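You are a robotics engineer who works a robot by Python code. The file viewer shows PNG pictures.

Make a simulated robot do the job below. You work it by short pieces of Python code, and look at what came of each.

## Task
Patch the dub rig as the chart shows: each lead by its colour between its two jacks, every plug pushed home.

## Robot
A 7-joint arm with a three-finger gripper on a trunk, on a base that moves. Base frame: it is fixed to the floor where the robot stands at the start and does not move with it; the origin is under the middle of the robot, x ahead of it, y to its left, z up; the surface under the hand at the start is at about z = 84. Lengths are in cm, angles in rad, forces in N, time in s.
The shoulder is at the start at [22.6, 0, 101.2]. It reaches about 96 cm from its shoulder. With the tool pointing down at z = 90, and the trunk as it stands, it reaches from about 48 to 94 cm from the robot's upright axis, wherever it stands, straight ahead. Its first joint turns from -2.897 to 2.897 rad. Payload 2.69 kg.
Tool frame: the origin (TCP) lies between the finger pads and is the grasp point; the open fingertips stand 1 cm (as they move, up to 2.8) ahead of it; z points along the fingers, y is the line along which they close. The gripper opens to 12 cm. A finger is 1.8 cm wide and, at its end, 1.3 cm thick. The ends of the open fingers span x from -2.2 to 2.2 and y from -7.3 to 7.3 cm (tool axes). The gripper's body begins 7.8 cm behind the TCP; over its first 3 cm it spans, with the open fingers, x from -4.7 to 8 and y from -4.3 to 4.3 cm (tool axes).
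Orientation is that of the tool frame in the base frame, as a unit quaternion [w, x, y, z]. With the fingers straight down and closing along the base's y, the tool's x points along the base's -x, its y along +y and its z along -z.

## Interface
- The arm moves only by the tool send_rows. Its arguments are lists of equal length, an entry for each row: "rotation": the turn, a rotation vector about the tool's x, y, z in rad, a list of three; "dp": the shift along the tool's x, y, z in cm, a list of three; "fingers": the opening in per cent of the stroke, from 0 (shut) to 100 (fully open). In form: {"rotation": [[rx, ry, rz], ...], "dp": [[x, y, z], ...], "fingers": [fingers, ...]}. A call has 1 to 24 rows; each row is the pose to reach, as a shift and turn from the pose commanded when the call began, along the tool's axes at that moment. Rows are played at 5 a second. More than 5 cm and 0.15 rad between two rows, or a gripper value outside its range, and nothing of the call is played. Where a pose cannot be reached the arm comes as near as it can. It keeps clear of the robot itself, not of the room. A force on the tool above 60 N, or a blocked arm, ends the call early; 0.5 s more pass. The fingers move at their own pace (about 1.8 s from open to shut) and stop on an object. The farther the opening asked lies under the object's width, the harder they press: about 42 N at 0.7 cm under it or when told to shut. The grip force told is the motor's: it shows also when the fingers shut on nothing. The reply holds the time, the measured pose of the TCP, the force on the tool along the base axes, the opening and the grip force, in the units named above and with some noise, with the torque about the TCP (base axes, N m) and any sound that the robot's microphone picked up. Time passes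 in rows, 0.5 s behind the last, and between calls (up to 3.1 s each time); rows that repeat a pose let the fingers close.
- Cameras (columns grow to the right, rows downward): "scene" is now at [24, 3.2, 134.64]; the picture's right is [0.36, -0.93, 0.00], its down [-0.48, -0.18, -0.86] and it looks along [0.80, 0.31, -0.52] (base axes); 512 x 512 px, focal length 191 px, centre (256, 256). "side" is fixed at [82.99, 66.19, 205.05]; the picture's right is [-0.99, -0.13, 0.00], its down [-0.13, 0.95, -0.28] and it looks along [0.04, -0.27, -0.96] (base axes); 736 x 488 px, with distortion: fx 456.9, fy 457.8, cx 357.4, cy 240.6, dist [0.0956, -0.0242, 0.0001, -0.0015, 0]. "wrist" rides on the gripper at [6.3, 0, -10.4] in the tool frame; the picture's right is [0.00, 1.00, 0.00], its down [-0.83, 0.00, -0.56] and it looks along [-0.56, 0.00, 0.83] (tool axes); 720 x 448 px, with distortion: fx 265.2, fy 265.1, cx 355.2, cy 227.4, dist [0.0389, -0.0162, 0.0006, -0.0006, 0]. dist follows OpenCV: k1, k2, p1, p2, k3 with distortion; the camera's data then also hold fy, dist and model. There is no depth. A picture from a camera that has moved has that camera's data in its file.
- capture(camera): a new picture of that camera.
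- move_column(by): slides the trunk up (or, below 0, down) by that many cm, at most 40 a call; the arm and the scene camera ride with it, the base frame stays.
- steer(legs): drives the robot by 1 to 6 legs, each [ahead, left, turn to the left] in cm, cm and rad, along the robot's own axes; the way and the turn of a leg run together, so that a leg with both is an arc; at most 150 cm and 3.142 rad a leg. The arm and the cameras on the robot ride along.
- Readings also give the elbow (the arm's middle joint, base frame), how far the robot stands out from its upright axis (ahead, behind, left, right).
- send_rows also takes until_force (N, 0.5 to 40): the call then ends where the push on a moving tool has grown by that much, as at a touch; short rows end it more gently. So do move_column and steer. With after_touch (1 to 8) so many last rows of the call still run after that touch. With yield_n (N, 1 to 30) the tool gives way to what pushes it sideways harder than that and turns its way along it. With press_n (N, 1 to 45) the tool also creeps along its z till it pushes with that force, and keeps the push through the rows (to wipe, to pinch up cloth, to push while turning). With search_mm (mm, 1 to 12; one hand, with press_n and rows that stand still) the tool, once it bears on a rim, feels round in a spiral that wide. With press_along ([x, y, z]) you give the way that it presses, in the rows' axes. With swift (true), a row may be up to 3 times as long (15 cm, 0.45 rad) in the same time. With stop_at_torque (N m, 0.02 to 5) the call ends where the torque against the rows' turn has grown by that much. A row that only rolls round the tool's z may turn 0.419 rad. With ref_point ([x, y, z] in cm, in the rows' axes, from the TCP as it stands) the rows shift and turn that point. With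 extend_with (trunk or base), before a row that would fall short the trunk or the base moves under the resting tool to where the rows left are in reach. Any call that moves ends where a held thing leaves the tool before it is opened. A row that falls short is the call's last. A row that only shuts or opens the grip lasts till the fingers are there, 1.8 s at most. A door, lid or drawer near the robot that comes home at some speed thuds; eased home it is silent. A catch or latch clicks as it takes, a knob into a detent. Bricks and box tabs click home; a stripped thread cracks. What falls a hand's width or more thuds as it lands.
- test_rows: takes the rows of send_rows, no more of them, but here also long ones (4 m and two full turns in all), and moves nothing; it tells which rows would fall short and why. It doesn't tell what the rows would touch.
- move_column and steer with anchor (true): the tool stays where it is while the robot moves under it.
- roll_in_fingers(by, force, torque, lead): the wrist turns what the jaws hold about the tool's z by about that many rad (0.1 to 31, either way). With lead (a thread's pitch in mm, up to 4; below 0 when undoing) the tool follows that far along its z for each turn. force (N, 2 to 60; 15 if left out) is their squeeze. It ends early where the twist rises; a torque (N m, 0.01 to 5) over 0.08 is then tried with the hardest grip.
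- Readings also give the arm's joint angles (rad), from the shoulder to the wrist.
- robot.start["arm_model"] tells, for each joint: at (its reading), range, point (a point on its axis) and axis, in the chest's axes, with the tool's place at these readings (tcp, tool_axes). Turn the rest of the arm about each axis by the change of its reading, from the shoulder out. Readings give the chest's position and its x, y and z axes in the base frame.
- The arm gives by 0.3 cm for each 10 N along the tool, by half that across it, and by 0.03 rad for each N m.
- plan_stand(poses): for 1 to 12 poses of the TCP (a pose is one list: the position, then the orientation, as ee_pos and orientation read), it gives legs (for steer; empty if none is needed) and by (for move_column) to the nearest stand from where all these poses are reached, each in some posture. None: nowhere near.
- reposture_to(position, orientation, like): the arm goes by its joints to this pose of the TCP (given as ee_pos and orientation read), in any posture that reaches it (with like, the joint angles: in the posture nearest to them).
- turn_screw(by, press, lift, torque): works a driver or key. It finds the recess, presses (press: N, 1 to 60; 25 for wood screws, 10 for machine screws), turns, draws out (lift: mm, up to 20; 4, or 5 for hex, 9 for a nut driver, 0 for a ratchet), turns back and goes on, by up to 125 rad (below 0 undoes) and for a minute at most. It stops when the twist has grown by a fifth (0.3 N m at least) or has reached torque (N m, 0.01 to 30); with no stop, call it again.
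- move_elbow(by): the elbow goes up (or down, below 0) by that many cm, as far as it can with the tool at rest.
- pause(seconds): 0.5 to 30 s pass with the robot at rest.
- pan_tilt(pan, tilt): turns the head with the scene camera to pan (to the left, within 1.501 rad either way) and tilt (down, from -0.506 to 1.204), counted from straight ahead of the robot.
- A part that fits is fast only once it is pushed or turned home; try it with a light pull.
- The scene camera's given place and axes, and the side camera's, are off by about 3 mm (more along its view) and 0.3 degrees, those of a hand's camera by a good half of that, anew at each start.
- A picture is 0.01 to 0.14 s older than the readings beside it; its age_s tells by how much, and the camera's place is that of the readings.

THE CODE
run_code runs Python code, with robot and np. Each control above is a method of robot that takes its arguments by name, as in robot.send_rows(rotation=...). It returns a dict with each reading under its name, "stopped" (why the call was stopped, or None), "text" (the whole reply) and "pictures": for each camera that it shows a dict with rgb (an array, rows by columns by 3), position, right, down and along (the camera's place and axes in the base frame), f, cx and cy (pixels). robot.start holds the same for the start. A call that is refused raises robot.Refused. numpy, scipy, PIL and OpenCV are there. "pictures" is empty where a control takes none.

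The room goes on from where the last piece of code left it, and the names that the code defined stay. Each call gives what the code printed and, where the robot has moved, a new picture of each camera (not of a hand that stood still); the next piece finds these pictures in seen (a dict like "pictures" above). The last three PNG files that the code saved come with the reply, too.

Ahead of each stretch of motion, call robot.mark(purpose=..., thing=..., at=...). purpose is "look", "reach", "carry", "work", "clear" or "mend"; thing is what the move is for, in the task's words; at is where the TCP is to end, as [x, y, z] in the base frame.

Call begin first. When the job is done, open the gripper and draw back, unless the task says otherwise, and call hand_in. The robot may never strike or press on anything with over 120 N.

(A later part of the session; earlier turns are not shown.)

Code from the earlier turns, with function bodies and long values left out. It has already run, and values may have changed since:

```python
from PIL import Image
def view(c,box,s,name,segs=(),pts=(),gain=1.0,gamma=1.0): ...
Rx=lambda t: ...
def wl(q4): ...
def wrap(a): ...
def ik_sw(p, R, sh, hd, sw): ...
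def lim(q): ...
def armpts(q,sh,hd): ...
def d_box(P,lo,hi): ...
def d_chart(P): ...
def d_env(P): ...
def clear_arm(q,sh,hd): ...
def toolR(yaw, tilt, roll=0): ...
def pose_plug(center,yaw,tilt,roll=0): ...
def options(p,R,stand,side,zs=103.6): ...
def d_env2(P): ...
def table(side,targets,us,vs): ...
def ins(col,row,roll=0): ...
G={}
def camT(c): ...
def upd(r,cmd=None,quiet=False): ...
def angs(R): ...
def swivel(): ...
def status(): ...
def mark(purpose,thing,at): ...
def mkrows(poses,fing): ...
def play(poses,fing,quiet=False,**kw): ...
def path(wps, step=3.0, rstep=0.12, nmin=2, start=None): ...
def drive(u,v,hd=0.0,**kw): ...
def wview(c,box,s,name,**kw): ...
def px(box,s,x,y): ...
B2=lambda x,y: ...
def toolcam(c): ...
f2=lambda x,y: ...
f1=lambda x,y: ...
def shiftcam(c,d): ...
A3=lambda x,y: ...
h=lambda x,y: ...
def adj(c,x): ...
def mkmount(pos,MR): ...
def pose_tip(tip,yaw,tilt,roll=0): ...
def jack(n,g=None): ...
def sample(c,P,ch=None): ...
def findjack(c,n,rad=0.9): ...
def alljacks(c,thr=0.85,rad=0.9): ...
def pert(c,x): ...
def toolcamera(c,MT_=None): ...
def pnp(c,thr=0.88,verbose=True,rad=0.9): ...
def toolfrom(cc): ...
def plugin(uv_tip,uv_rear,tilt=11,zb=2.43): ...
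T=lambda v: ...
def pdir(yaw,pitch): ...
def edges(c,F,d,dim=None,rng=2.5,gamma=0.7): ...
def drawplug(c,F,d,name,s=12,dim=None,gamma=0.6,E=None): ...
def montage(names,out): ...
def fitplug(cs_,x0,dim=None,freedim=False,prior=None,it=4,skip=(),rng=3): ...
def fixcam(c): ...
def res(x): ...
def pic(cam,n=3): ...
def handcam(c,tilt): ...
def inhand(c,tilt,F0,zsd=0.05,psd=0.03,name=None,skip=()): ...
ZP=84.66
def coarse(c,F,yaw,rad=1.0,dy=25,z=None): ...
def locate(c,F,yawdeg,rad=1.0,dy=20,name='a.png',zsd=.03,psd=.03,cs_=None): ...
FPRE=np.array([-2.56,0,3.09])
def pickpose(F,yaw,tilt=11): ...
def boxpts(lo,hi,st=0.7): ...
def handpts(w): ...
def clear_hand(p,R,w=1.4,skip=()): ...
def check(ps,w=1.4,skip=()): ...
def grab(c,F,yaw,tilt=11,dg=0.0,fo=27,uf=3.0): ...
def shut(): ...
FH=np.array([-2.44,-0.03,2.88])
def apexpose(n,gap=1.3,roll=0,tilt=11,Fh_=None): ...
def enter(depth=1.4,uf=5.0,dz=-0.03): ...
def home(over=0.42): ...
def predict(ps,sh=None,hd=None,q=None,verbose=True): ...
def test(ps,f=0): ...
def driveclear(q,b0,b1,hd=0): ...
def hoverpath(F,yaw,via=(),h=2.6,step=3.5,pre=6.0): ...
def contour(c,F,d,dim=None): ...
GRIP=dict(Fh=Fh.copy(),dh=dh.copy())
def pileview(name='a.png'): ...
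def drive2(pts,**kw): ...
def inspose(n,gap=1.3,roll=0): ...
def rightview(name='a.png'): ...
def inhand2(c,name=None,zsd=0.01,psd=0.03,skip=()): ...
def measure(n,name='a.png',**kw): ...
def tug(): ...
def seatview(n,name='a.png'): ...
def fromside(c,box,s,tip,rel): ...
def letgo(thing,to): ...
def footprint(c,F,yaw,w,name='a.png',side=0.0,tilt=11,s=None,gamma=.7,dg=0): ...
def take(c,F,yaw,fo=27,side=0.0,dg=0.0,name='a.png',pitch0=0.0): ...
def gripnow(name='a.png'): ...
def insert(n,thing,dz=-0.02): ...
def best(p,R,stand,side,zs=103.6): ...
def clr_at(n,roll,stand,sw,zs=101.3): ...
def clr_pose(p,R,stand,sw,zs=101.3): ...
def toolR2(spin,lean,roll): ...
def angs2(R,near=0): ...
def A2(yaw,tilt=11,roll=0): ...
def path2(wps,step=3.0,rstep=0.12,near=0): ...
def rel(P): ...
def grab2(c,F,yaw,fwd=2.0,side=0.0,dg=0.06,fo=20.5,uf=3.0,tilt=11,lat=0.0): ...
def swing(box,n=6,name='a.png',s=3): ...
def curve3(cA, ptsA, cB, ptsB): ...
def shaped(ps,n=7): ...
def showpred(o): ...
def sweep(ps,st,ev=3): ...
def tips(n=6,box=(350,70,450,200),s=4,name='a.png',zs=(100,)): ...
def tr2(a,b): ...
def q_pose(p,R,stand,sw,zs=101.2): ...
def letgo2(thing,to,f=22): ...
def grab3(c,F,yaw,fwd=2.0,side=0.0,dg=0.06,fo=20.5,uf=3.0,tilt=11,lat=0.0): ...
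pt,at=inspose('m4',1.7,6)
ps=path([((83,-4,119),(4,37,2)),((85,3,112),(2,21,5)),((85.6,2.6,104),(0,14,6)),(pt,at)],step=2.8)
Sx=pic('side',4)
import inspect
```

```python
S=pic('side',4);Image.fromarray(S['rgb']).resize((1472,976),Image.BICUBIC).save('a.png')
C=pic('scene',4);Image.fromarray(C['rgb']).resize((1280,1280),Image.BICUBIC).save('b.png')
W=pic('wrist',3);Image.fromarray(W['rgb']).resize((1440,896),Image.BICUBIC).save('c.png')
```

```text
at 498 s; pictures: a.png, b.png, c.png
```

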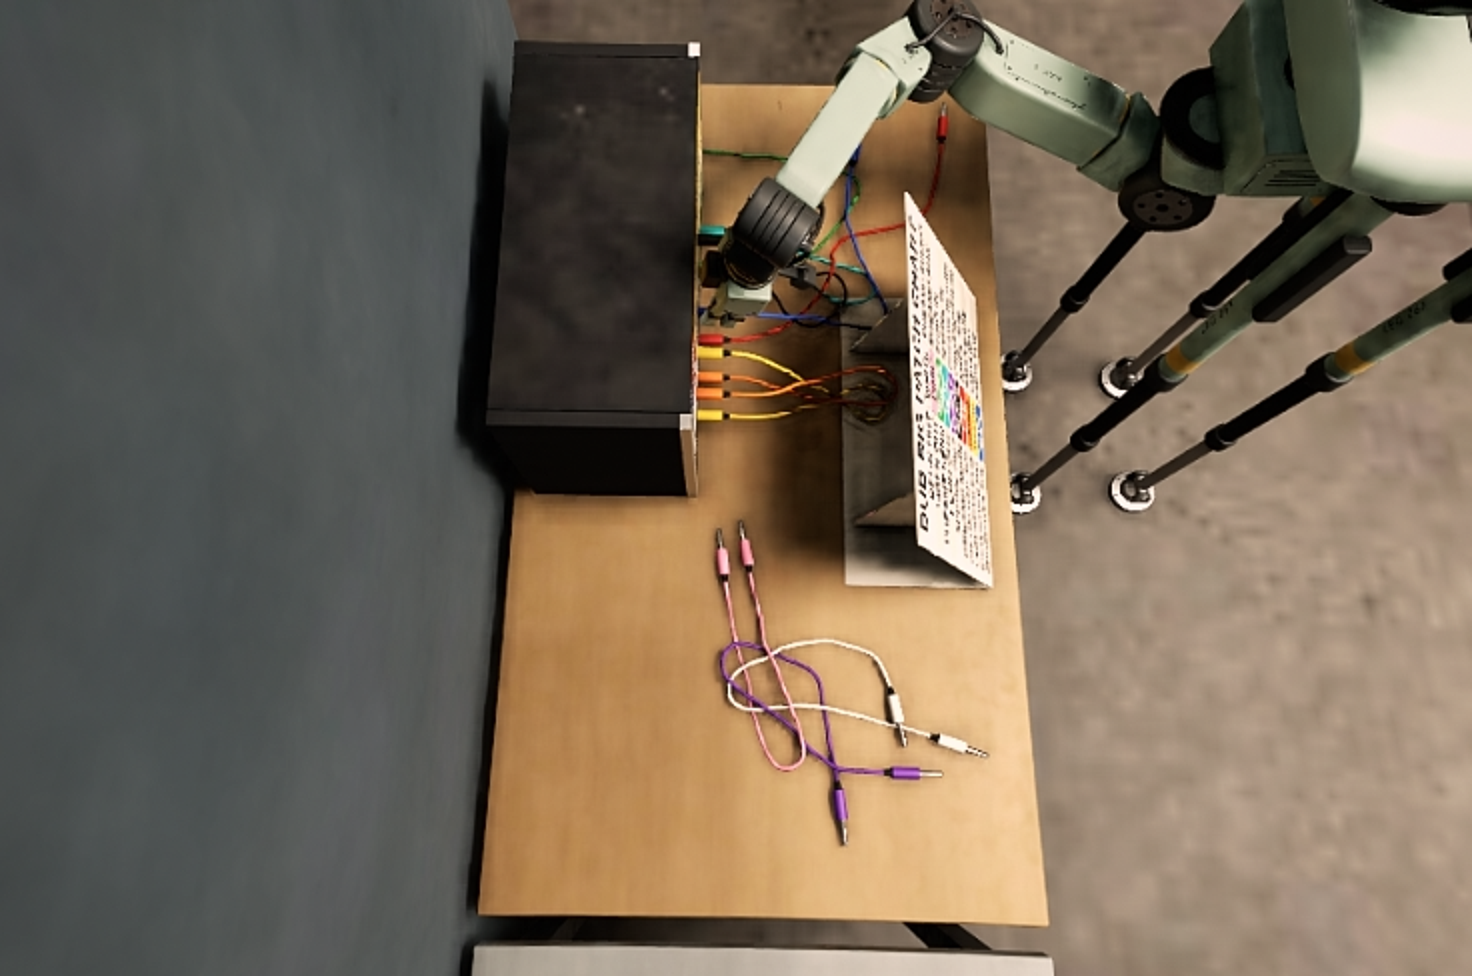

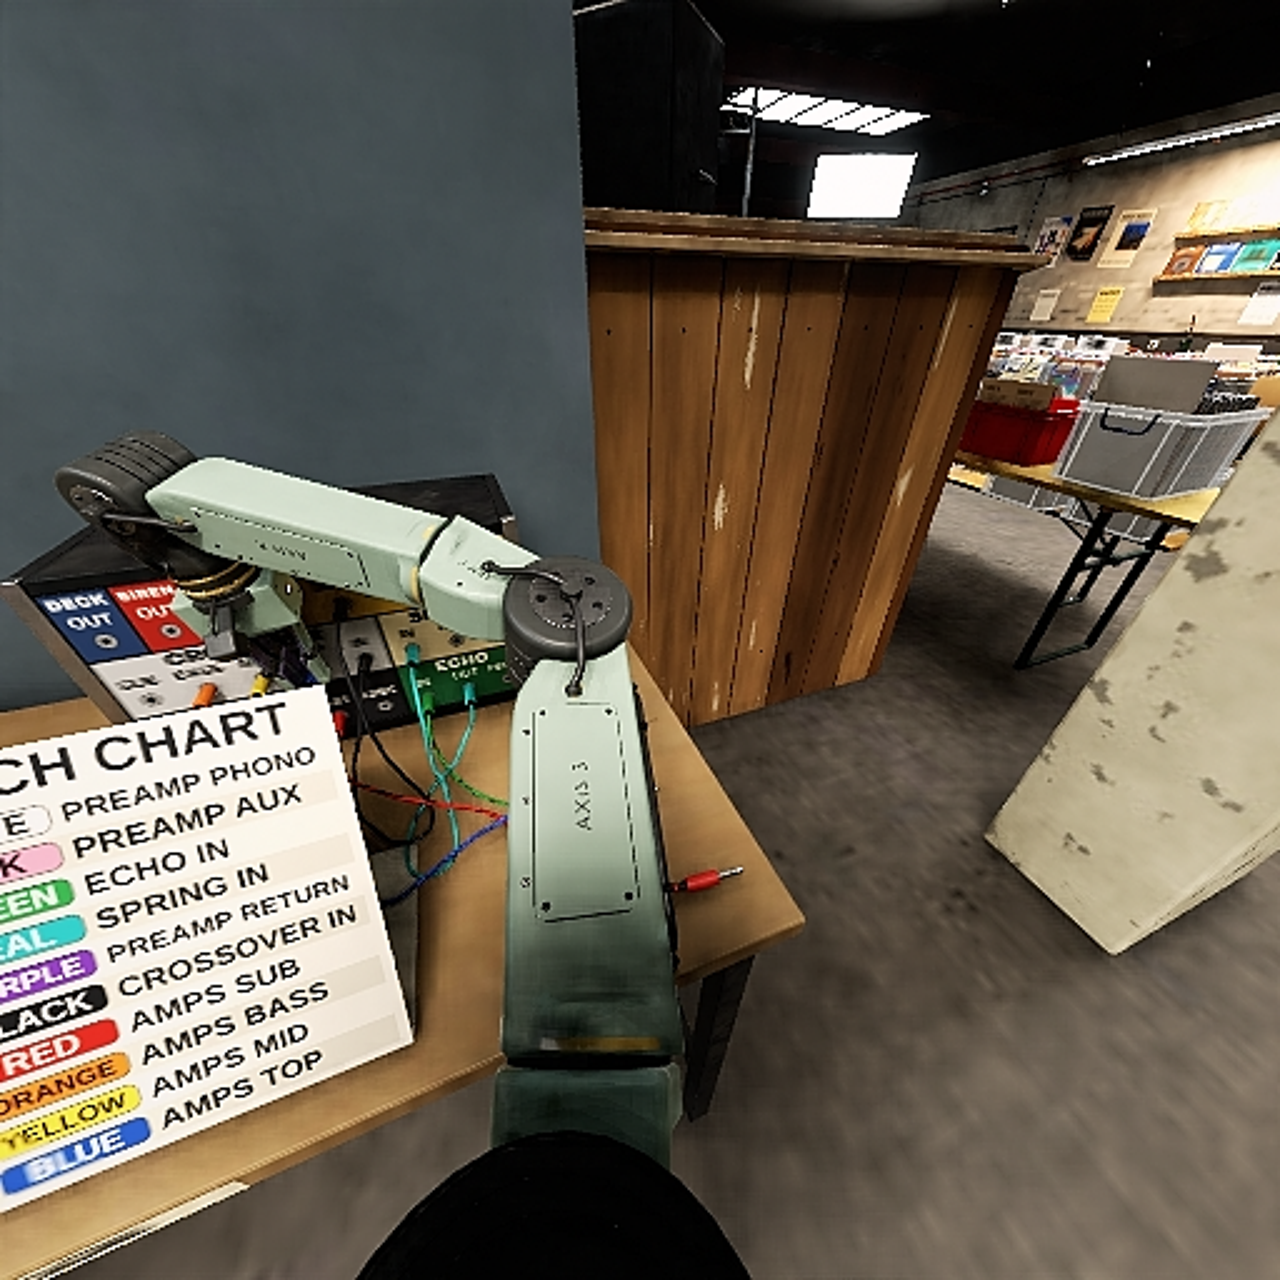

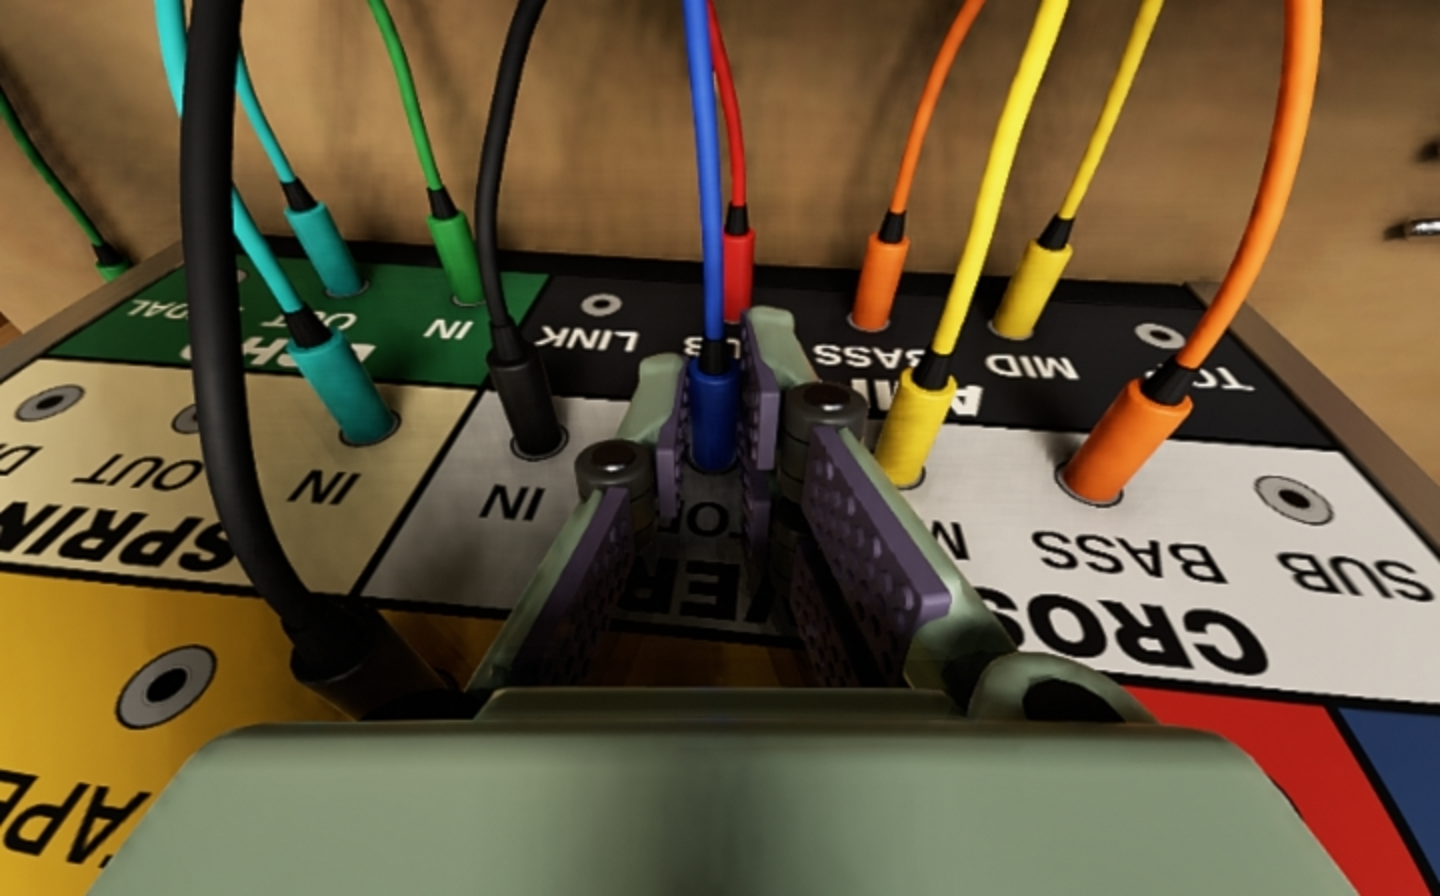

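```python
view(S,(380,40,490,170),7,'a.png',gamma=0.8)
p=G['pc'].copy();print(p,angs2(G['Rc'],0),angs(G['Rc']))
F0=np.array([69.7,-33,ZP]);yw=-105
pg,Rg=pickpose(F0,yw);print(pg,A2(yw))
wps=[(p+[-1.2,0,2],tuple(angs2(G['Rc'],0))),((86.5,2.6,105),(0,15,4)),((84,1.5,112),(-8,18,0)),((81,-10,114),(-45,16,0)),((75,-24,108),(-85,12,0)),(pg+[0.3,0.6,9],A2(yw))]
ps=path2(wps,step=3.5,rstep=0.13)
check(ps,2.6,skip=('m4',));o=predict(ps);showpred(o)
for i,(pp,R) in enumerate(ps[:14]): print(i,np.round(pp,1),{k:round(float(v),1) for k,v in clear_hand(pp,R,2.6).items() if v<2.5})
```

```text
[90.25  2.15 98.98] [-0.   12.81  6.  ] [ 0.   12.81  6.  ]
[ 70.5  -30.    87.13] (np.float64(-104.73650635015841), np.float64(-2.830703604471166), np.float64(10.633877360142739))
n 21 {'rig': (1.2, 0), 'm5': (2.1, 0), 't5': (1.9, 0), 'm3': (2.7, 0), 'wrist-chart': 19.2}
pred q_end [ 1.32  1.93 -1.28  2.03 -1.22  1.82 -0.56] sw [-86, -86, -86, -86, -89, -92, -85] -80 min clr 4.6 min lim 0.09
sw [-86, -86, -86, -86, -86, -86, -86, -86, -86, -86, -86, -88, -89, -91, -92, -92, -91, -88, -85, -82, -80]
clr [4.6, 5.5, 7.0, 9.1, 11.5, 12.9, 14.3, 15.6, 16.9, 18.1, 18.2, 18.3, 18.3, 18.3, 18.3, 18.3, 18.3, 18.3, 17.0, 15.4, 14.6]
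q5 [-1.5, -1.5, -1.5, -1.4, -1.4, -1.4, -1.3, -1.3, -1.3, -1.3, -1.2, -1.2, -1.2, -1.2, -1.2, -1.2, -1.2, -1.2, -1.2, -1.2, -1.2]
lim [0.21, 0.18, 0.18, 0.16, 0.12, 0.11, 0.1, 0.09, 0.09, 0.09, 0.09, 0.11, 0.14, 0.16, 0.16, 0.17, 0.18, 0.19, 0.18, 0.18, 0.18]
0 [ 89.5   2.1 100.2] {'rig': 1.2, 'm5': 2.1, 't5': 1.9, 'm4': 0.4}
1 [ 88.    2.3 102.5] {'t5': 2.0}
2 [ 86.3   2.6 105.3] {}
3 [ 85.3   2.3 108.5] {}
4 [ 84.2   1.7 111.6] {}
5 [ 83.3   0.2 112.7] {}
6 [ 82.7  -1.9 113.3] {}
7 [ 82.3  -4.2 113.6] {}
8 [ 81.8  -6.6 113.9] {}
9 [ 81.3  -9.  114. ] {}
10 [ 80.5 -11.4 113.9] {}
11 [ 79.6 -13.9 113.4] {}
12 [ 78.6 -16.5 112.5] {}
13 [ 77.5 -19.  111.4] {}
at 498 s; pictures: a.png
```

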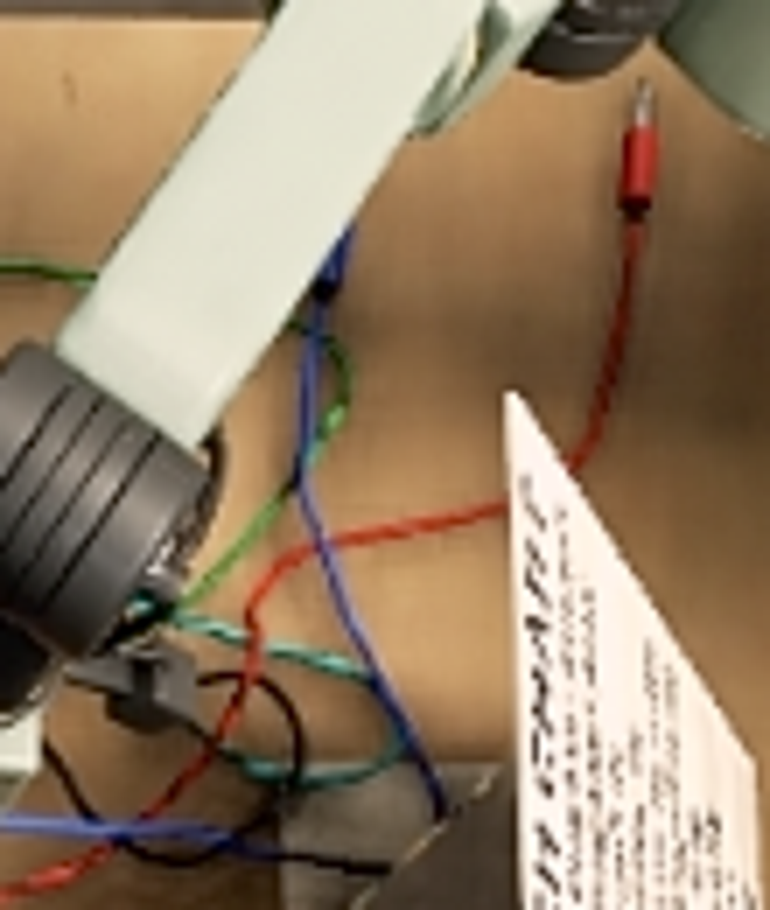

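```python
letgo2('blue lead, first plug',(85,2.4,108))
p=G['pc'].copy()
wps=[(p+[-1.2,0,2],tuple(angs2(G['Rc'],0))),((86.5,2.6,105),(0,15,4)),((84,1.5,112),(-8,18,0)),((81,-10,114),(-45,16,0)),((75,-24,108),(-85,6,6)),(pg+[0.1,0.3,6],A2(yw))]
ps=path2(wps,step=3.5,rstep=0.13)
play(ps[:4],22,quiet=True) if False else None
mark('reach','blue lead, second plug',pg)
play(ps,[22]*5+[24]*(len(ps)-5))
Wh=pic('wrist',4);Image.fromarray(Wh['rgb']).resize((1440,896),Image.BICUBIC).save('c.png')
```

```text
t=503.2 stop=None p=[ 70.72 -29.56  93.28] ang=[-104.98   10.83    0.12] err=[0.12 0.15 0.15] w=2.92 gf=0.0 F=[-0.37 -0.56  0.1 ] M=[-0.01 -0.02 -0.04]
   q=[ 1.33  1.86 -1.31  2.07 -1.28  1.81 -0.54] sw=-83 E=[ 44.08 -48.3  112.22] W=[ 71.73 -25.35 116.39] sh=[ 33.   -15.74 101.01] hd=-0.016 clr=13.9
    {"joints allow a turn about the tool's z of": [1.222, -2.443]}
at 503 s; pictures: scene, wrist, side, c.png
```

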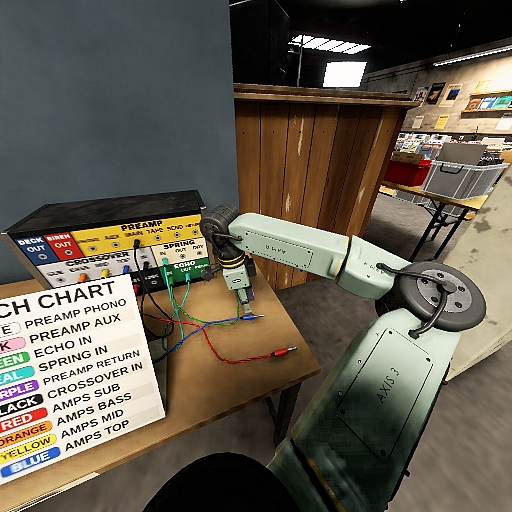

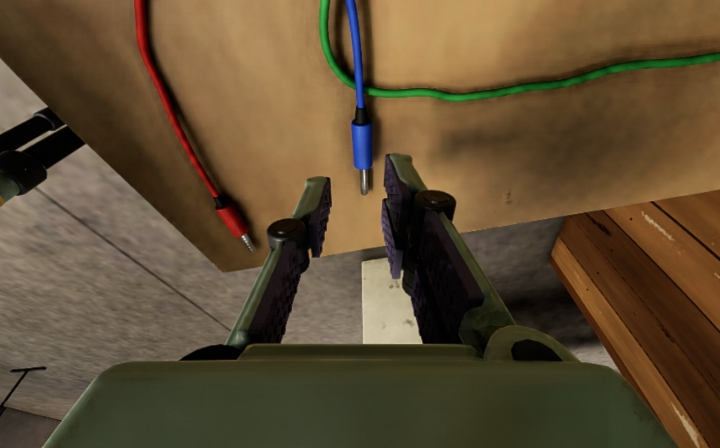

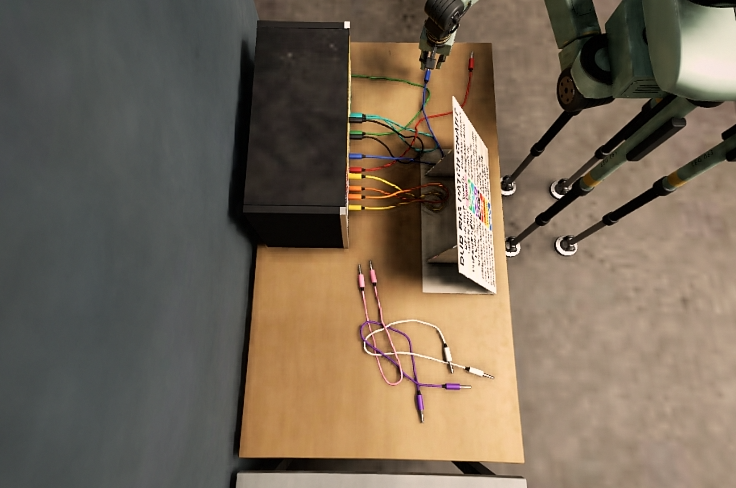

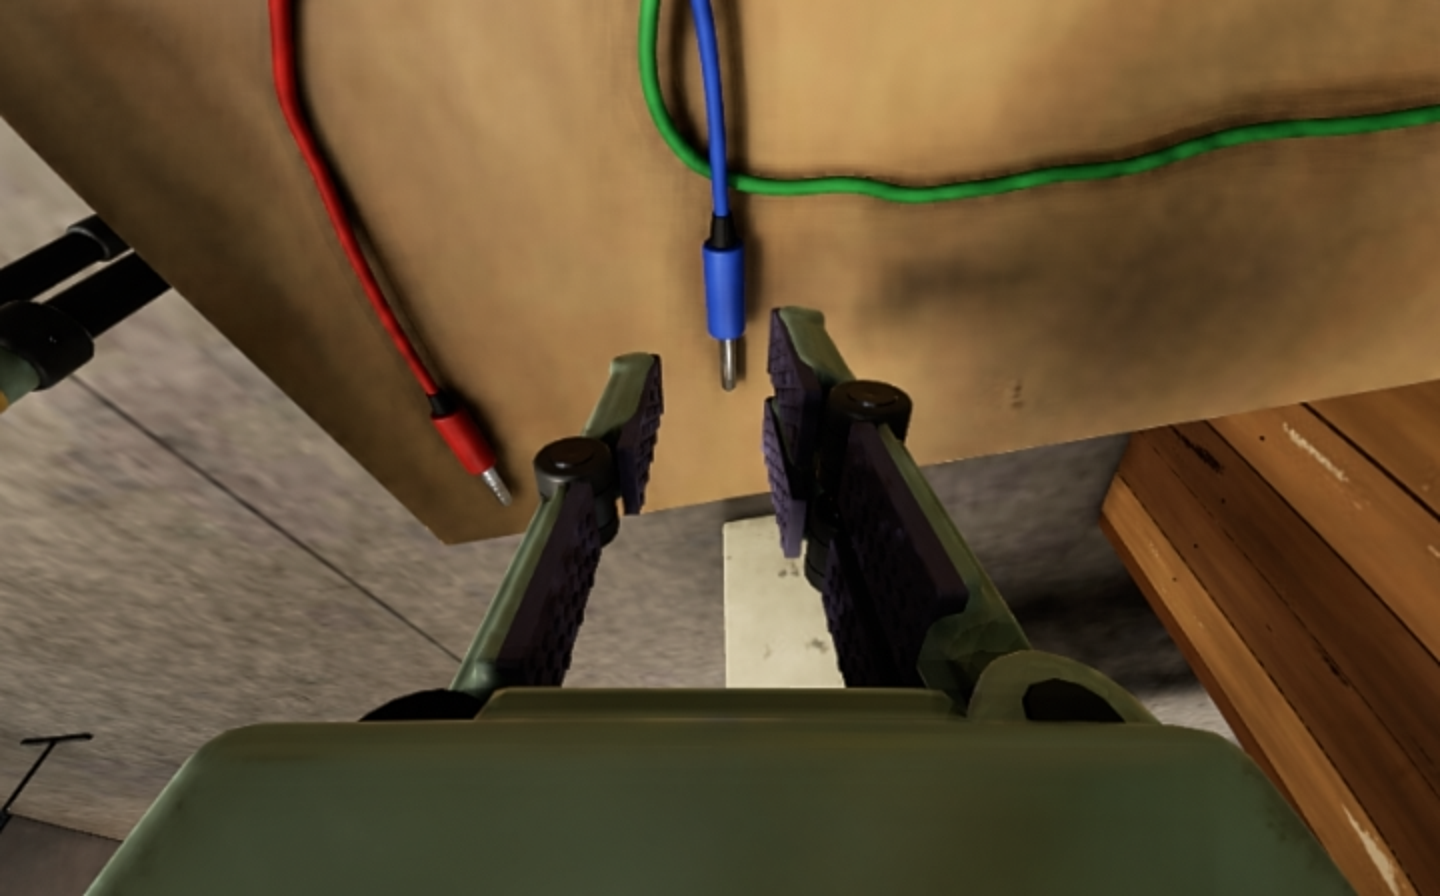

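```python
F,yw=locate(Wh,(69.9,-33,ZP),-103,rad=1.2,psd=.1,zsd=.005)
footprint(Wh,F,yw,3.2,'b.png',dg=.06)
```

```text
plug F [ 70.55 -31.97  84.66] yaw,pitch [-101.33   -5.04] rms 0.36
at 503 s; pictures: a.png, b.png
```

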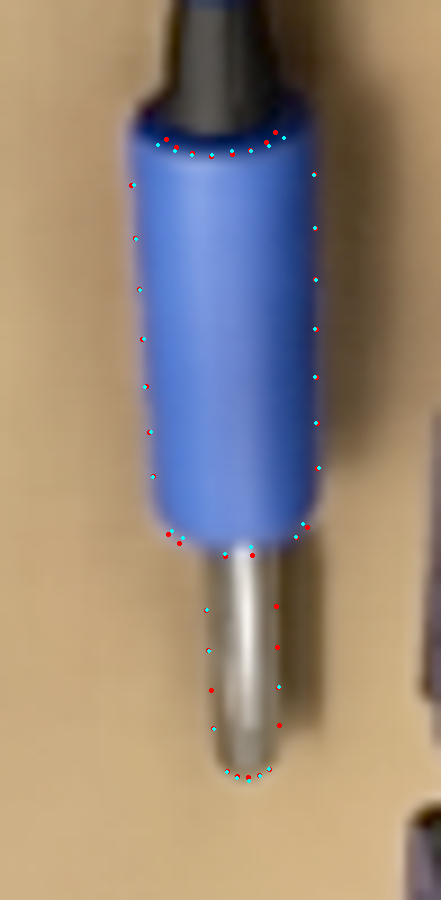

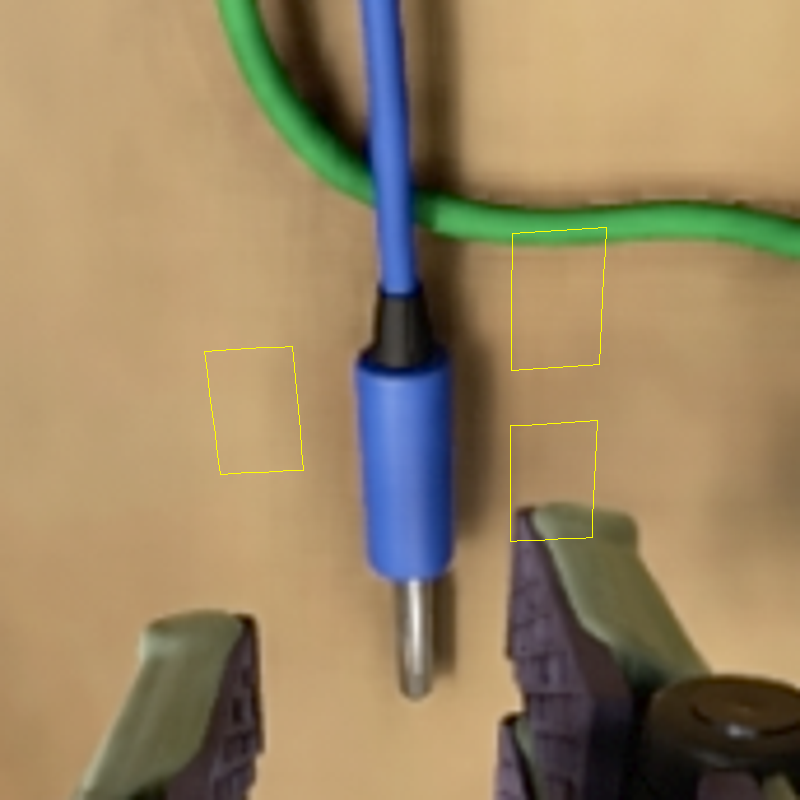

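```python
ok=grab3(Wh,F,yw,fwd=0.7,fo=24)
print(ok)
if ok: print(gripnow())
print(GRIP)
```

```text
delta [ 0.5   0.69 -5.97]
23 touch [ 71.22 -28.95  87.43] [-0.11 -0.09  0.3 ] [0.11 0.06 0.27]
False
{'Fh': array([-2.58,  0.01,  2.91]), 'dh': array([-0.98,  0.  ,  0.22])}
at 508 s; pictures: scene, wrist, side
```

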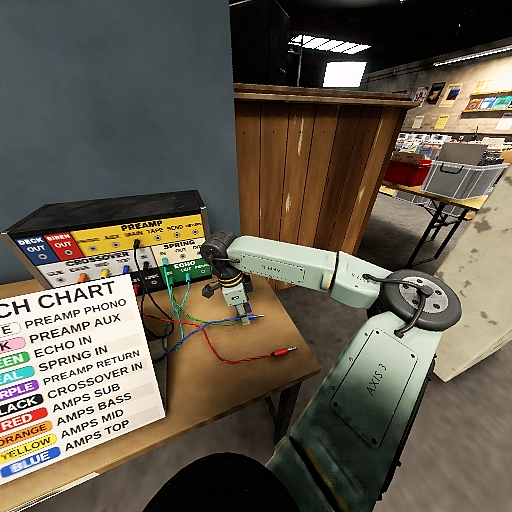

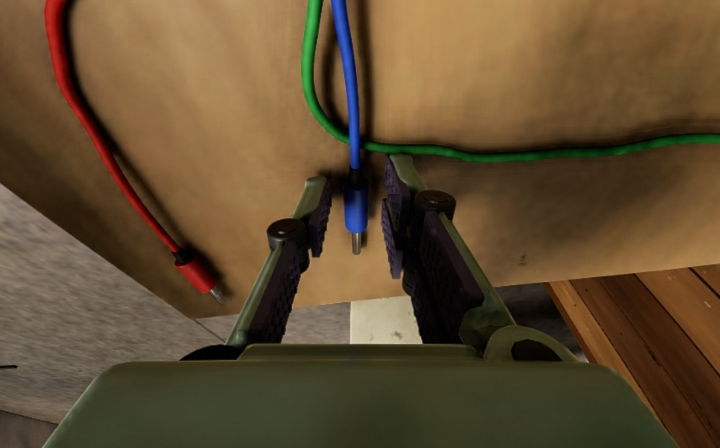

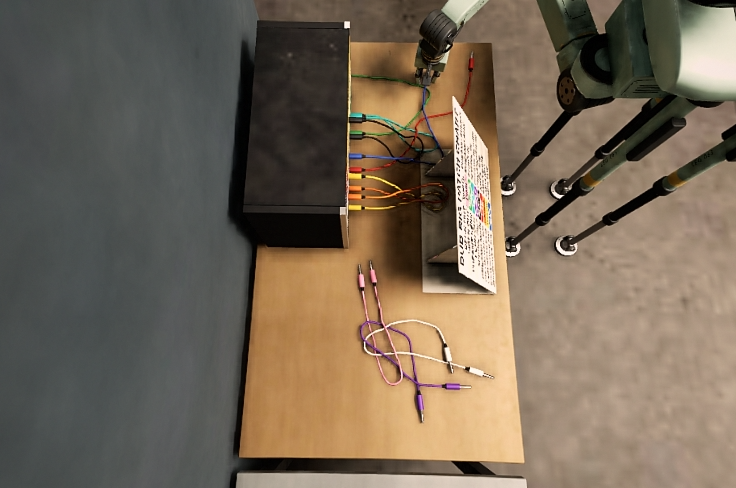

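```python
Wh=pic('wrist',5);view(Wh,(300,120,440,270),6,'a.png',gamma=0.7);print(toolfrom(Wh)[0],G['p'],G['pc'])
F2,yw2=locate(Wh,F,yw,rad=.5,psd=.1,zsd=.005,name='b.png')
pt,Rt=toolfrom(Wh);print(Rt.T@(F2-pt),FH,FPRE)
```

```text
[ 71.43 -28.92  87.28] [ 71.22 -28.95  87.43] [ 71.22 -28.95  87.43]
plug F [ 70.74 -31.99  84.66] yaw,pitch [-101.43   -3.42] rms 0.19
[-2.58 -0.05  3.17] [-2.44 -0.03  2.88] [-2.56  0.    3.09]
at 508 s; pictures: a.png, b.png
```

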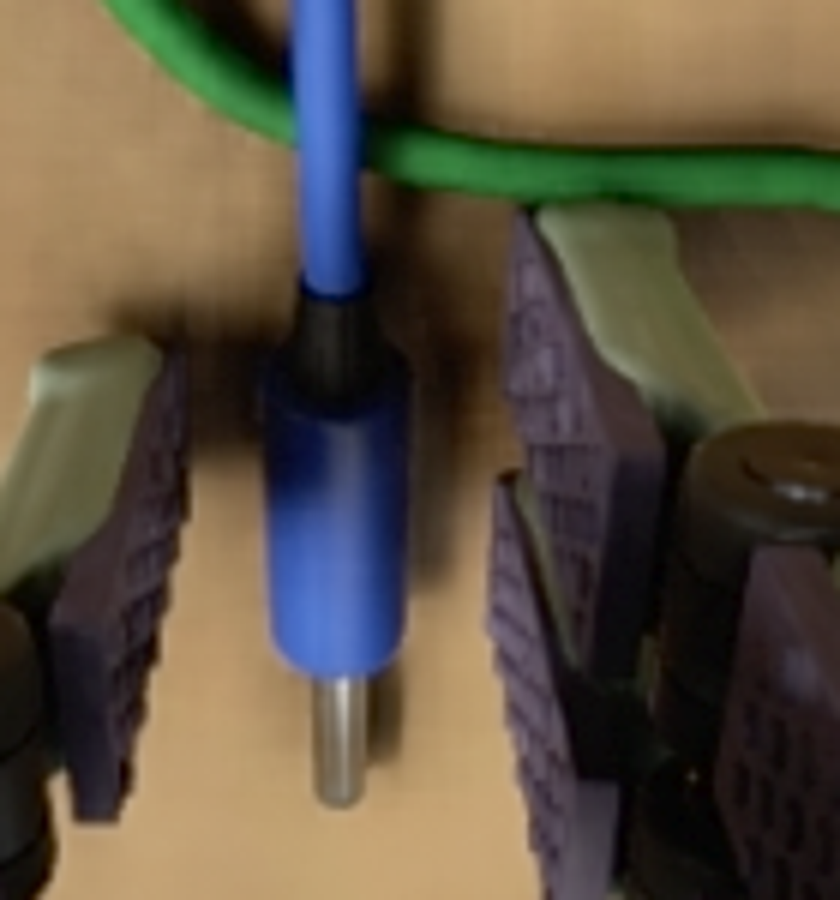

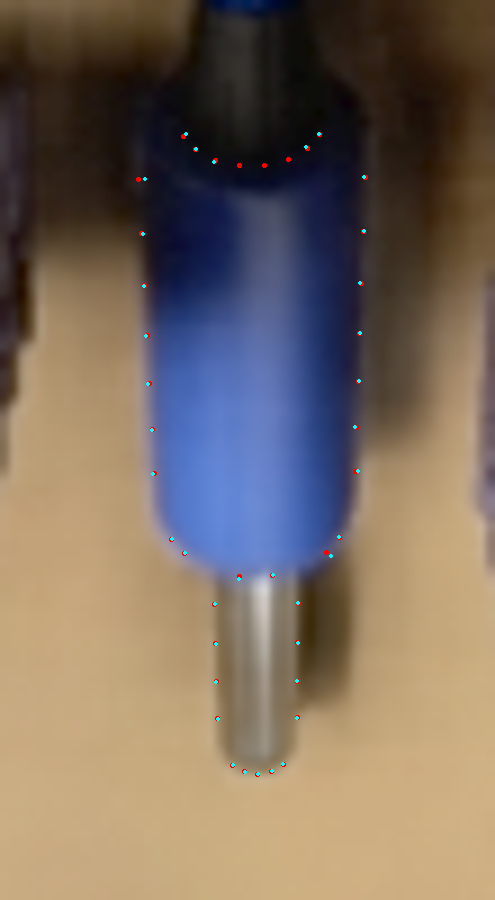

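```python
print(gripnow());print(GRIP)
```

```text
t=509.2 stop=None p=[ 71.16 -28.83  87.43] ang=[-102.03   11.21   -0.02] err=[-0.06  0.12  0.13] w=1.43 gf=42.0 F=[ 1.91 -0.83  2.2 ] M=[-0.08 -0.01  0.03]
   q=[ 1.3   1.8  -1.43  2.13 -1.4   1.74 -0.54] sw=-82 E=[ 45.3  -48.67 109.62] W=[ 72.08 -24.37 110.5 ] sh=[ 33.01 -15.75 101.02] hd=-0.016 clr=12.2
    {"joints allow a turn about the tool's z of": [2.967, -2.443]}
in hand: F [-2.49 -0.04  2.89] yaw,pitch [ 0.39 -4.48] dz -0.0 rms 0.21
True
{'Fh': array([-2.49, -0.04,  2.89]), 'dh': array([-0.96,  0.01,  0.27])}
at 509 s; pictures: scene, wrist, side, a.png
```

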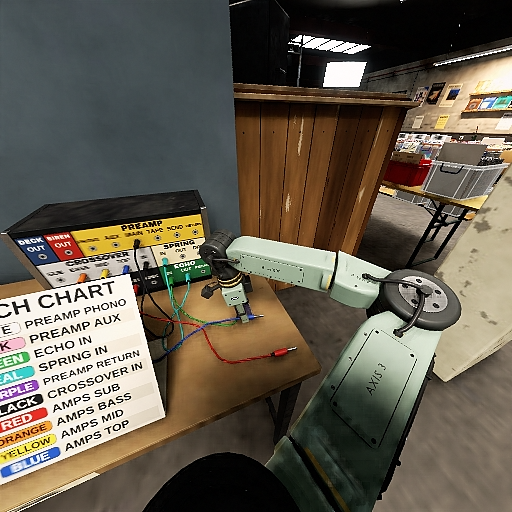

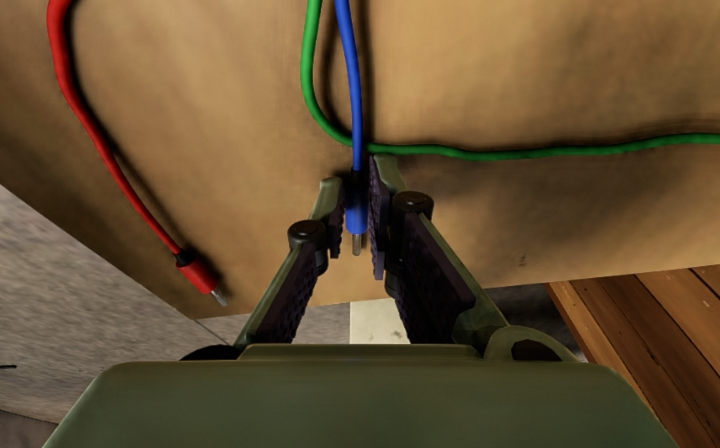

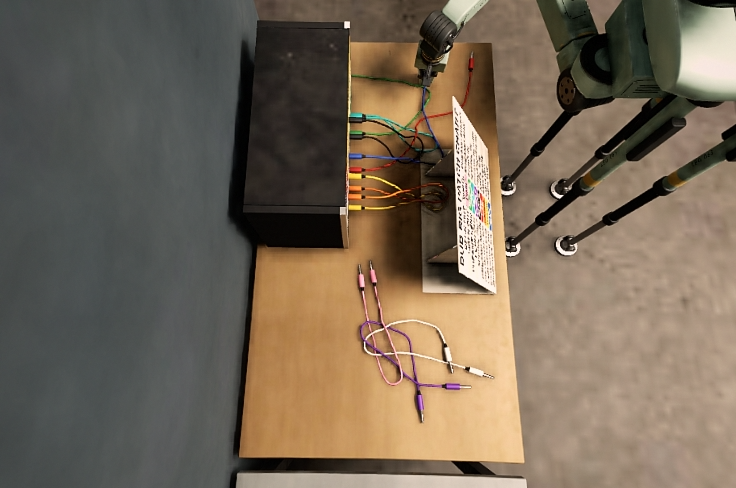

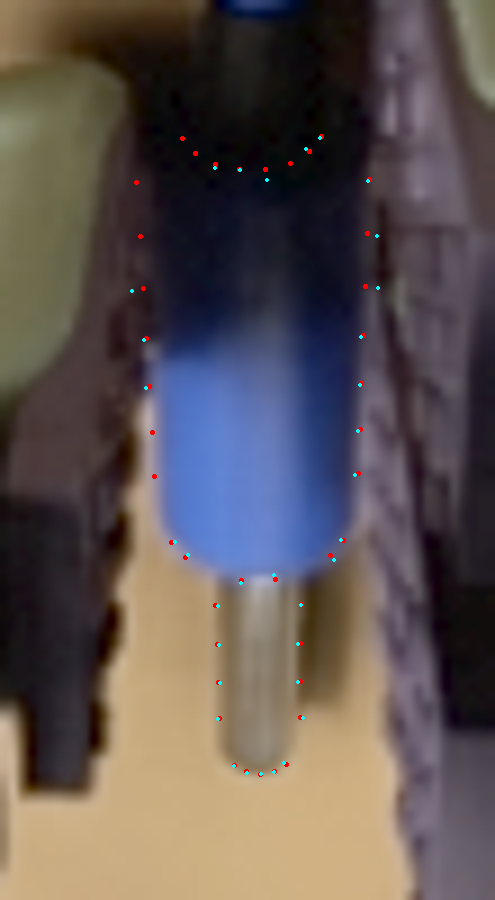

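```python
for roll in (-4,0,2,4,8):
    pt,at=inspose('b1',0,roll);R=toolR(*np.radians(at));h=clear_hand(pt+[3,0,0],R,1.4);h2=clear_hand(pt+[3,0,0],R,3.2)
    print(roll,np.round(pt,1),at,{k:round(float(v),1) for k,v in h.items() if v<4},{k:round(float(v),1) for k,v in h2.items() if v<4})
for st in [(19,-19,0),(21,-20,0),(22,-21,0)]:
    print(st,[clr_at('b1',2,st,sw) for sw in (-70,-80,-90,-100)])
print(G['base'])
```

```text
-4 [87.4 18.9 90.6] (0, 15.482320290795057, -4) {'rig': 0.2, 'b2': 2.9, 'm2': 0.9} {'rig': 0.2, 'b2': 2.0, 'm2': 0.7}
0 [87.4 19.  90.6] (0, 15.482320290795057, 0) {'rig': 0.2, 'b2': 2.9, 'm2': 1.6} {'rig': 0.2, 'b2': 2.0, 'm2': 1.3}
2 [87.4 19.1 90.6] (0, 15.482320290795057, 2) {'rig': 0.2, 'b2': 2.9, 'm2': 1.9} {'rig': 0.2, 'b2': 2.0, 'm2': 1.6}
4 [87.4 19.1 90.6] (0, 15.482320290795057, 4) {'rig': 0.2, 'b2': 2.9, 'm2': 2.2} {'rig': 0.2, 'b2': 2.0, 'm2': 1.8}
8 [87.4 19.3 90.6] (0, 15.482320290795057, 8) {'rig': 0.2, 'b2': 2.9, 'm2': 2.8} {'rig': 0.2, 'b2': 2.0, 'm2': 2.4}
(19, -19, 0) [(3.0, 2.8, 0.21), (3.3, 3.2, 0.33), (3.3, 4.1, 0.28), (3.0, 4.4, 0.17)]
(21, -20, 0) [(3.7, 4.4, 0.21), (4.0, 4.4, 0.32), (4.1, 4.4, 0.27), (3.8, 4.4, 0.15)]
(22, -21, 0) [(4.1, 4.4, 0.21), (4.5, 4.4, 0.32), (4.7, 4.4, 0.26), (4.4, 4.4, 0.15)]
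[ 10.23 -15.5 ]
at 509 s; pictures: none, as the robot has not moved
```

```python
pt,at=inspose('b1',1.7,4)
p=G['pc'].copy();a0=angs(G['Rc'])
ps=path([(p+[0,0.5,3],tuple(a0)),((71,-24,100),(-70,12,0)),((70.5,-16,111),(-25,15,0))],step=3.2,rstep=0.13)
check(ps);o=predict(ps)
driveclear(o[-1][0],G['base'],(21,-20))
mark('carry','blue lead, second plug',pt)
play(ps,0)
drive(21,-20,0)
ps2=path([((81.5,-8,113.5),(-8,18,0)),((82.5,8,113.5),(0,18,2)),((84,18,107),(0,16,4)),((85,19.3,97),at),(pt,at)],step=3.2)
check(ps2);o=predict(ps2);showpred(o)
```

```text
n 14 {'chart': (5.5, 13), 'wrist-chart': 16.8}
pred q_end [ 1.05  1.98 -0.87  1.97 -1.15  1.98 -1.61] sw [-82, -82, -84, -87, -90, -90, -90] -90 min clr 11.3 min lim 0.02
drive clearance arm/hand [12.37  3.89]
t=512.4 stop=None p=[ 70.32 -15.78 110.87] ang=[-24.93  15.13   0.03] err=[-0.18  0.22 -0.13] w=1.43 gf=42.2 F=[-1.03  0.63  0.  ] M=[-0.04  0.02 -0.04]
   q=[ 1.06  2.   -0.87  1.97 -1.14  1.96 -1.62] sw=-88 E=[ 50.38 -42.55 117.97] W=[ 64.81 -13.36 133.72] sh=[ 33.02 -15.74 100.99] hd=-0.016 clr=18.4
    {"joints allow a turn about the tool's z of": [0.873, -1.396]}
t=513.9 stop=None p=[ 80.97 -19.48 110.81] ang=[-23.98  15.1   -0.07] err=[0. 0. 0.] w=1.43 gf=42.1 F=[ 0.62  0.13 -0.6 ] M=[-0.01 -0.01  0.  ]
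   q=[ 1.06  2.   -0.87  1.97 -1.14  1.96 -1.62] sw=-88 E=[ 61.55 -46.46 117.92] W=[ 75.47 -17.01 133.64] sh=[ 43.75 -19.92 100.97] hd=0.000 clr=12.3
n 20 {'rig': (4.9, 19), 'chart': (4.1, 15), 'b2': (3.5, 19), 'm2': (4.2, 17), 'wrist-chart': 10.4}
pred q_end [-0.03  1.86 -1.54  1.59 -1.55  1.68 -1.54] sw [-88, -84, -79, -81, -79, -79, -79] -79 min clr 3.0 min lim 0.02
sw [-88, -87, -85, -84, -82, -81, -79, -79, -81, -81, -79, -79, -79, -79, -79, -79, -79, -79, -79, -79]
clr [12.3, 12.3, 12.3, 12.3, 12.3, 12.3, 12.3, 12.3, 12.3, 10.9, 9.0, 6.9, 5.0, 3.8, 3.3, 3.0, 3.0, 3.3, 3.5, 3.7]
q5 [-1.1, -1.1, -1.1, -1.2, -1.2, -1.2, -1.2, -1.2, -1.3, -1.3, -1.3, -1.3, -1.4, -1.4, -1.4, -1.4, -1.5, -1.5, -1.5, -1.5]
lim [0.05, 0.06, 0.07, 0.08, 0.07, 0.05, 0.03, 0.02, 0.04, 0.03, 0.03, 0.05, 0.07, 0.11, 0.14, 0.18, 0.22, 0.26, 0.29, 0.3]
at 514 s; pictures: scene, wrist, side
```

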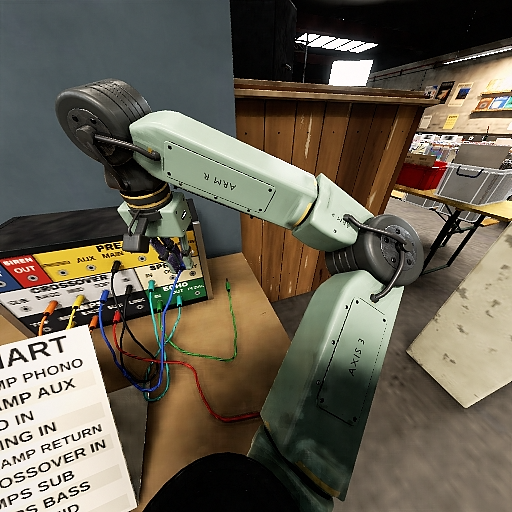

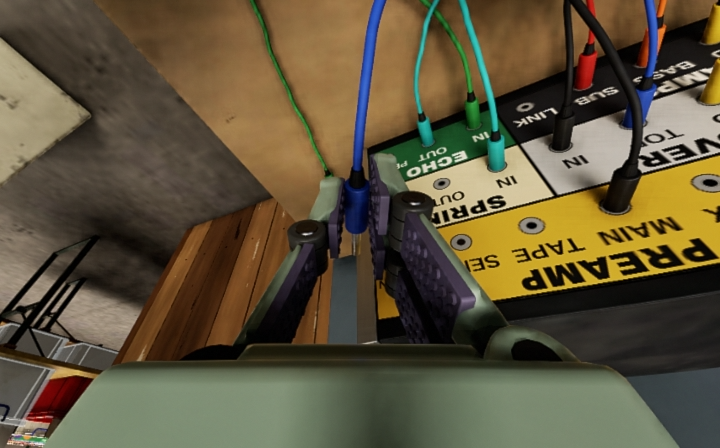

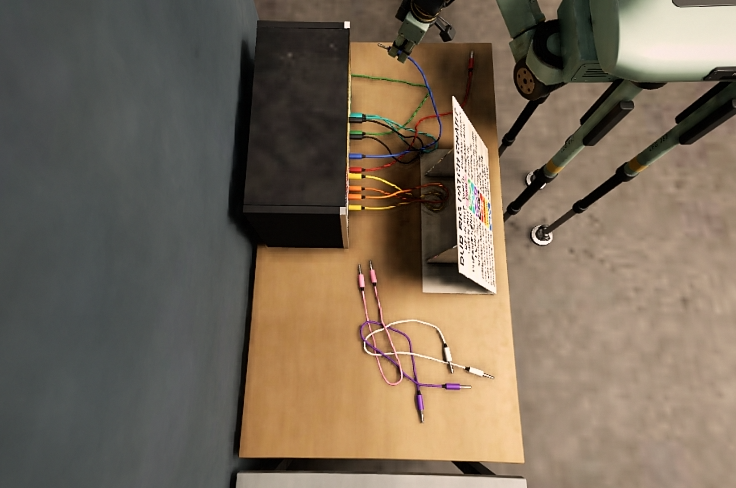

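```python
ps2=path([((82,-8,114),(-2,24,0)),((83.5,8,113.5),(8,23,2)),((85,18,107),(5,17,4)),((85.5,19.4,97),at),(pt,at)],step=3.0)
check(ps2);o=predict(ps2);showpred(o)
play(ps2,0)
m=measure('b1',skip=('bs',))
```

```text
n 21 {'rig': (4.9, 20), 'chart': (4.8, 16), 'b2': (3.5, 20), 'm2': (4.0, 16), 'wrist-chart': 10.4}
pred q_end [-0.03  1.86 -1.54  1.59 -1.55  1.68 -1.54] sw [-88, -84, -79, -79, -79, -79, -79] -79 min clr 2.9 min lim 0.03
sw [-88, -87, -85, -84, -82, -81, -79, -79, -79, -79, -79, -79, -79, -79, -79, -79, -79, -79, -79, -79, -79]
clr [12.3, 12.3, 12.3, 12.3, 12.3, 12.3, 12.3, 12.3, 12.3, 12.3, 11.3, 9.1, 7.1, 5.1, 4.0, 3.3, 3.0, 2.9, 3.2, 3.5, 3.7]
q5 [-1.1, -1.2, -1.2, -1.2, -1.2, -1.2, -1.2, -1.3, -1.3, -1.3, -1.4, -1.4, -1.4, -1.4, -1.4, -1.4, -1.5, -1.5, -1.5, -1.5, -1.5]
lim [0.05, 0.07, 0.1, 0.1, 0.08, 0.06, 0.04, 0.03, 0.03, 0.03, 0.03, 0.04, 0.06, 0.08, 0.12, 0.15, 0.19, 0.22, 0.26, 0.29, 0.3]
t=519.2 stop=None p=[85.69 19.18 90.7 ] ang=[ 0.08 15.56  3.73] err=[-0.03  0.03  0.11] w=1.43 gf=42.0 F=[ 0.35 -0.44 -0.2 ] M=[ 0.03  0.01 -0.01]
   q=[-0.03  1.87 -1.55  1.59 -1.54  1.66 -1.55] sw=-78 E=[ 78.03 -15.5  111.74] W=[ 79.64  20.6  113.32] sh=[ 43.79 -19.92 100.92] hd=0.000 clr=3.7
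    {"joints allow a turn about the tool's z of": [4.538, -1.396]}
pnp ['b5'] corr [-0.06 -0.06  0.03] [-0.02  0.   -0.03] rms px 0.0
in hand: F [-2.54 -0.07  2.9 ] yaw,pitch [-1.02 -3.56] was [-2.49 -0.04  2.89] [ 0.39 -4.48] rms 0.21
tool [85.76 19.21 90.61] [ 0.65 15.63  3.68] jack-apex [ 1.6  -0.04 -0.09] plug yaw,pitch [-0.3   1.13]
at 519 s; pictures: scene, wrist, side, a.png
```

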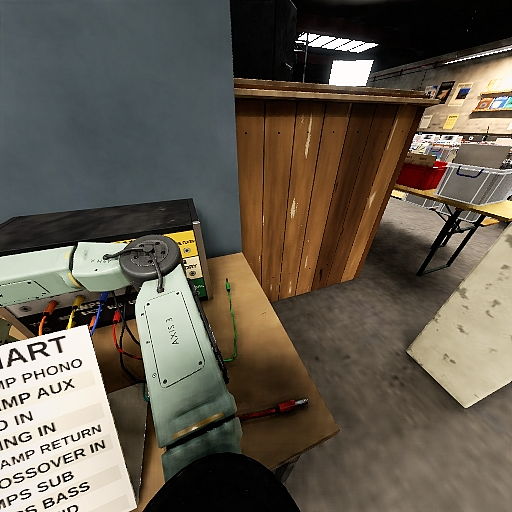

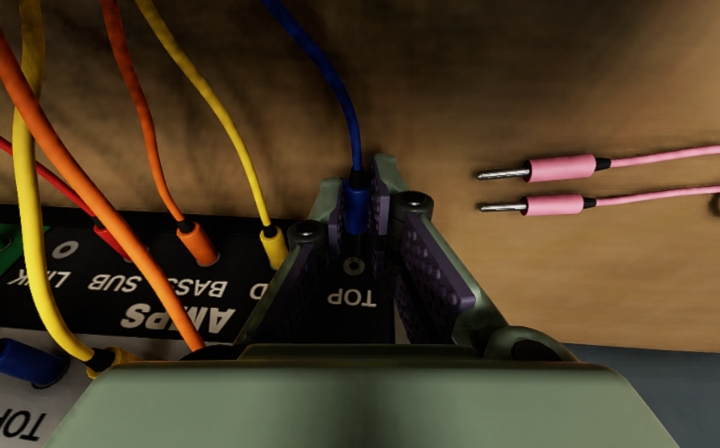

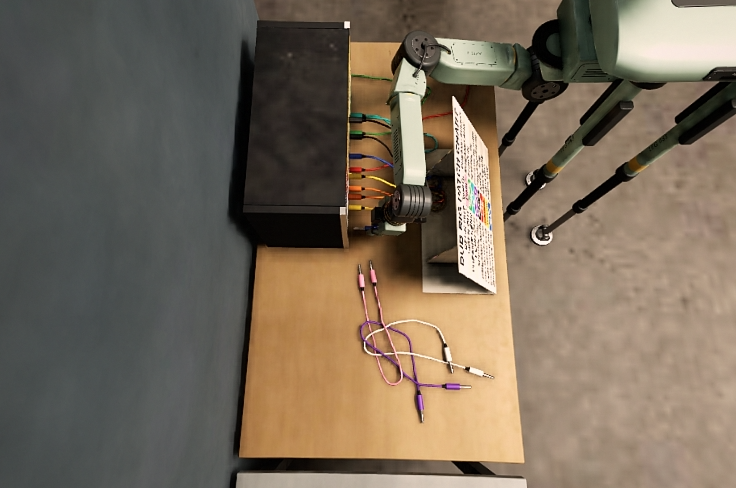

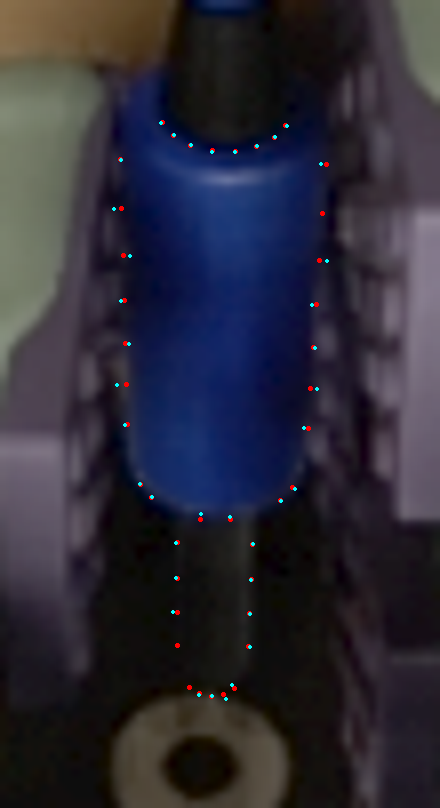

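```python
cc=G['cc'];view(cc,(330,240,380,285),16,'a.png',pts=[(jack('b1'),'b1'),(G['ap']+[G['m'][0],0,0],'ap',(0,255,0))],gamma=0.55)
```

```text
at 519 s; pictures: a.png
```

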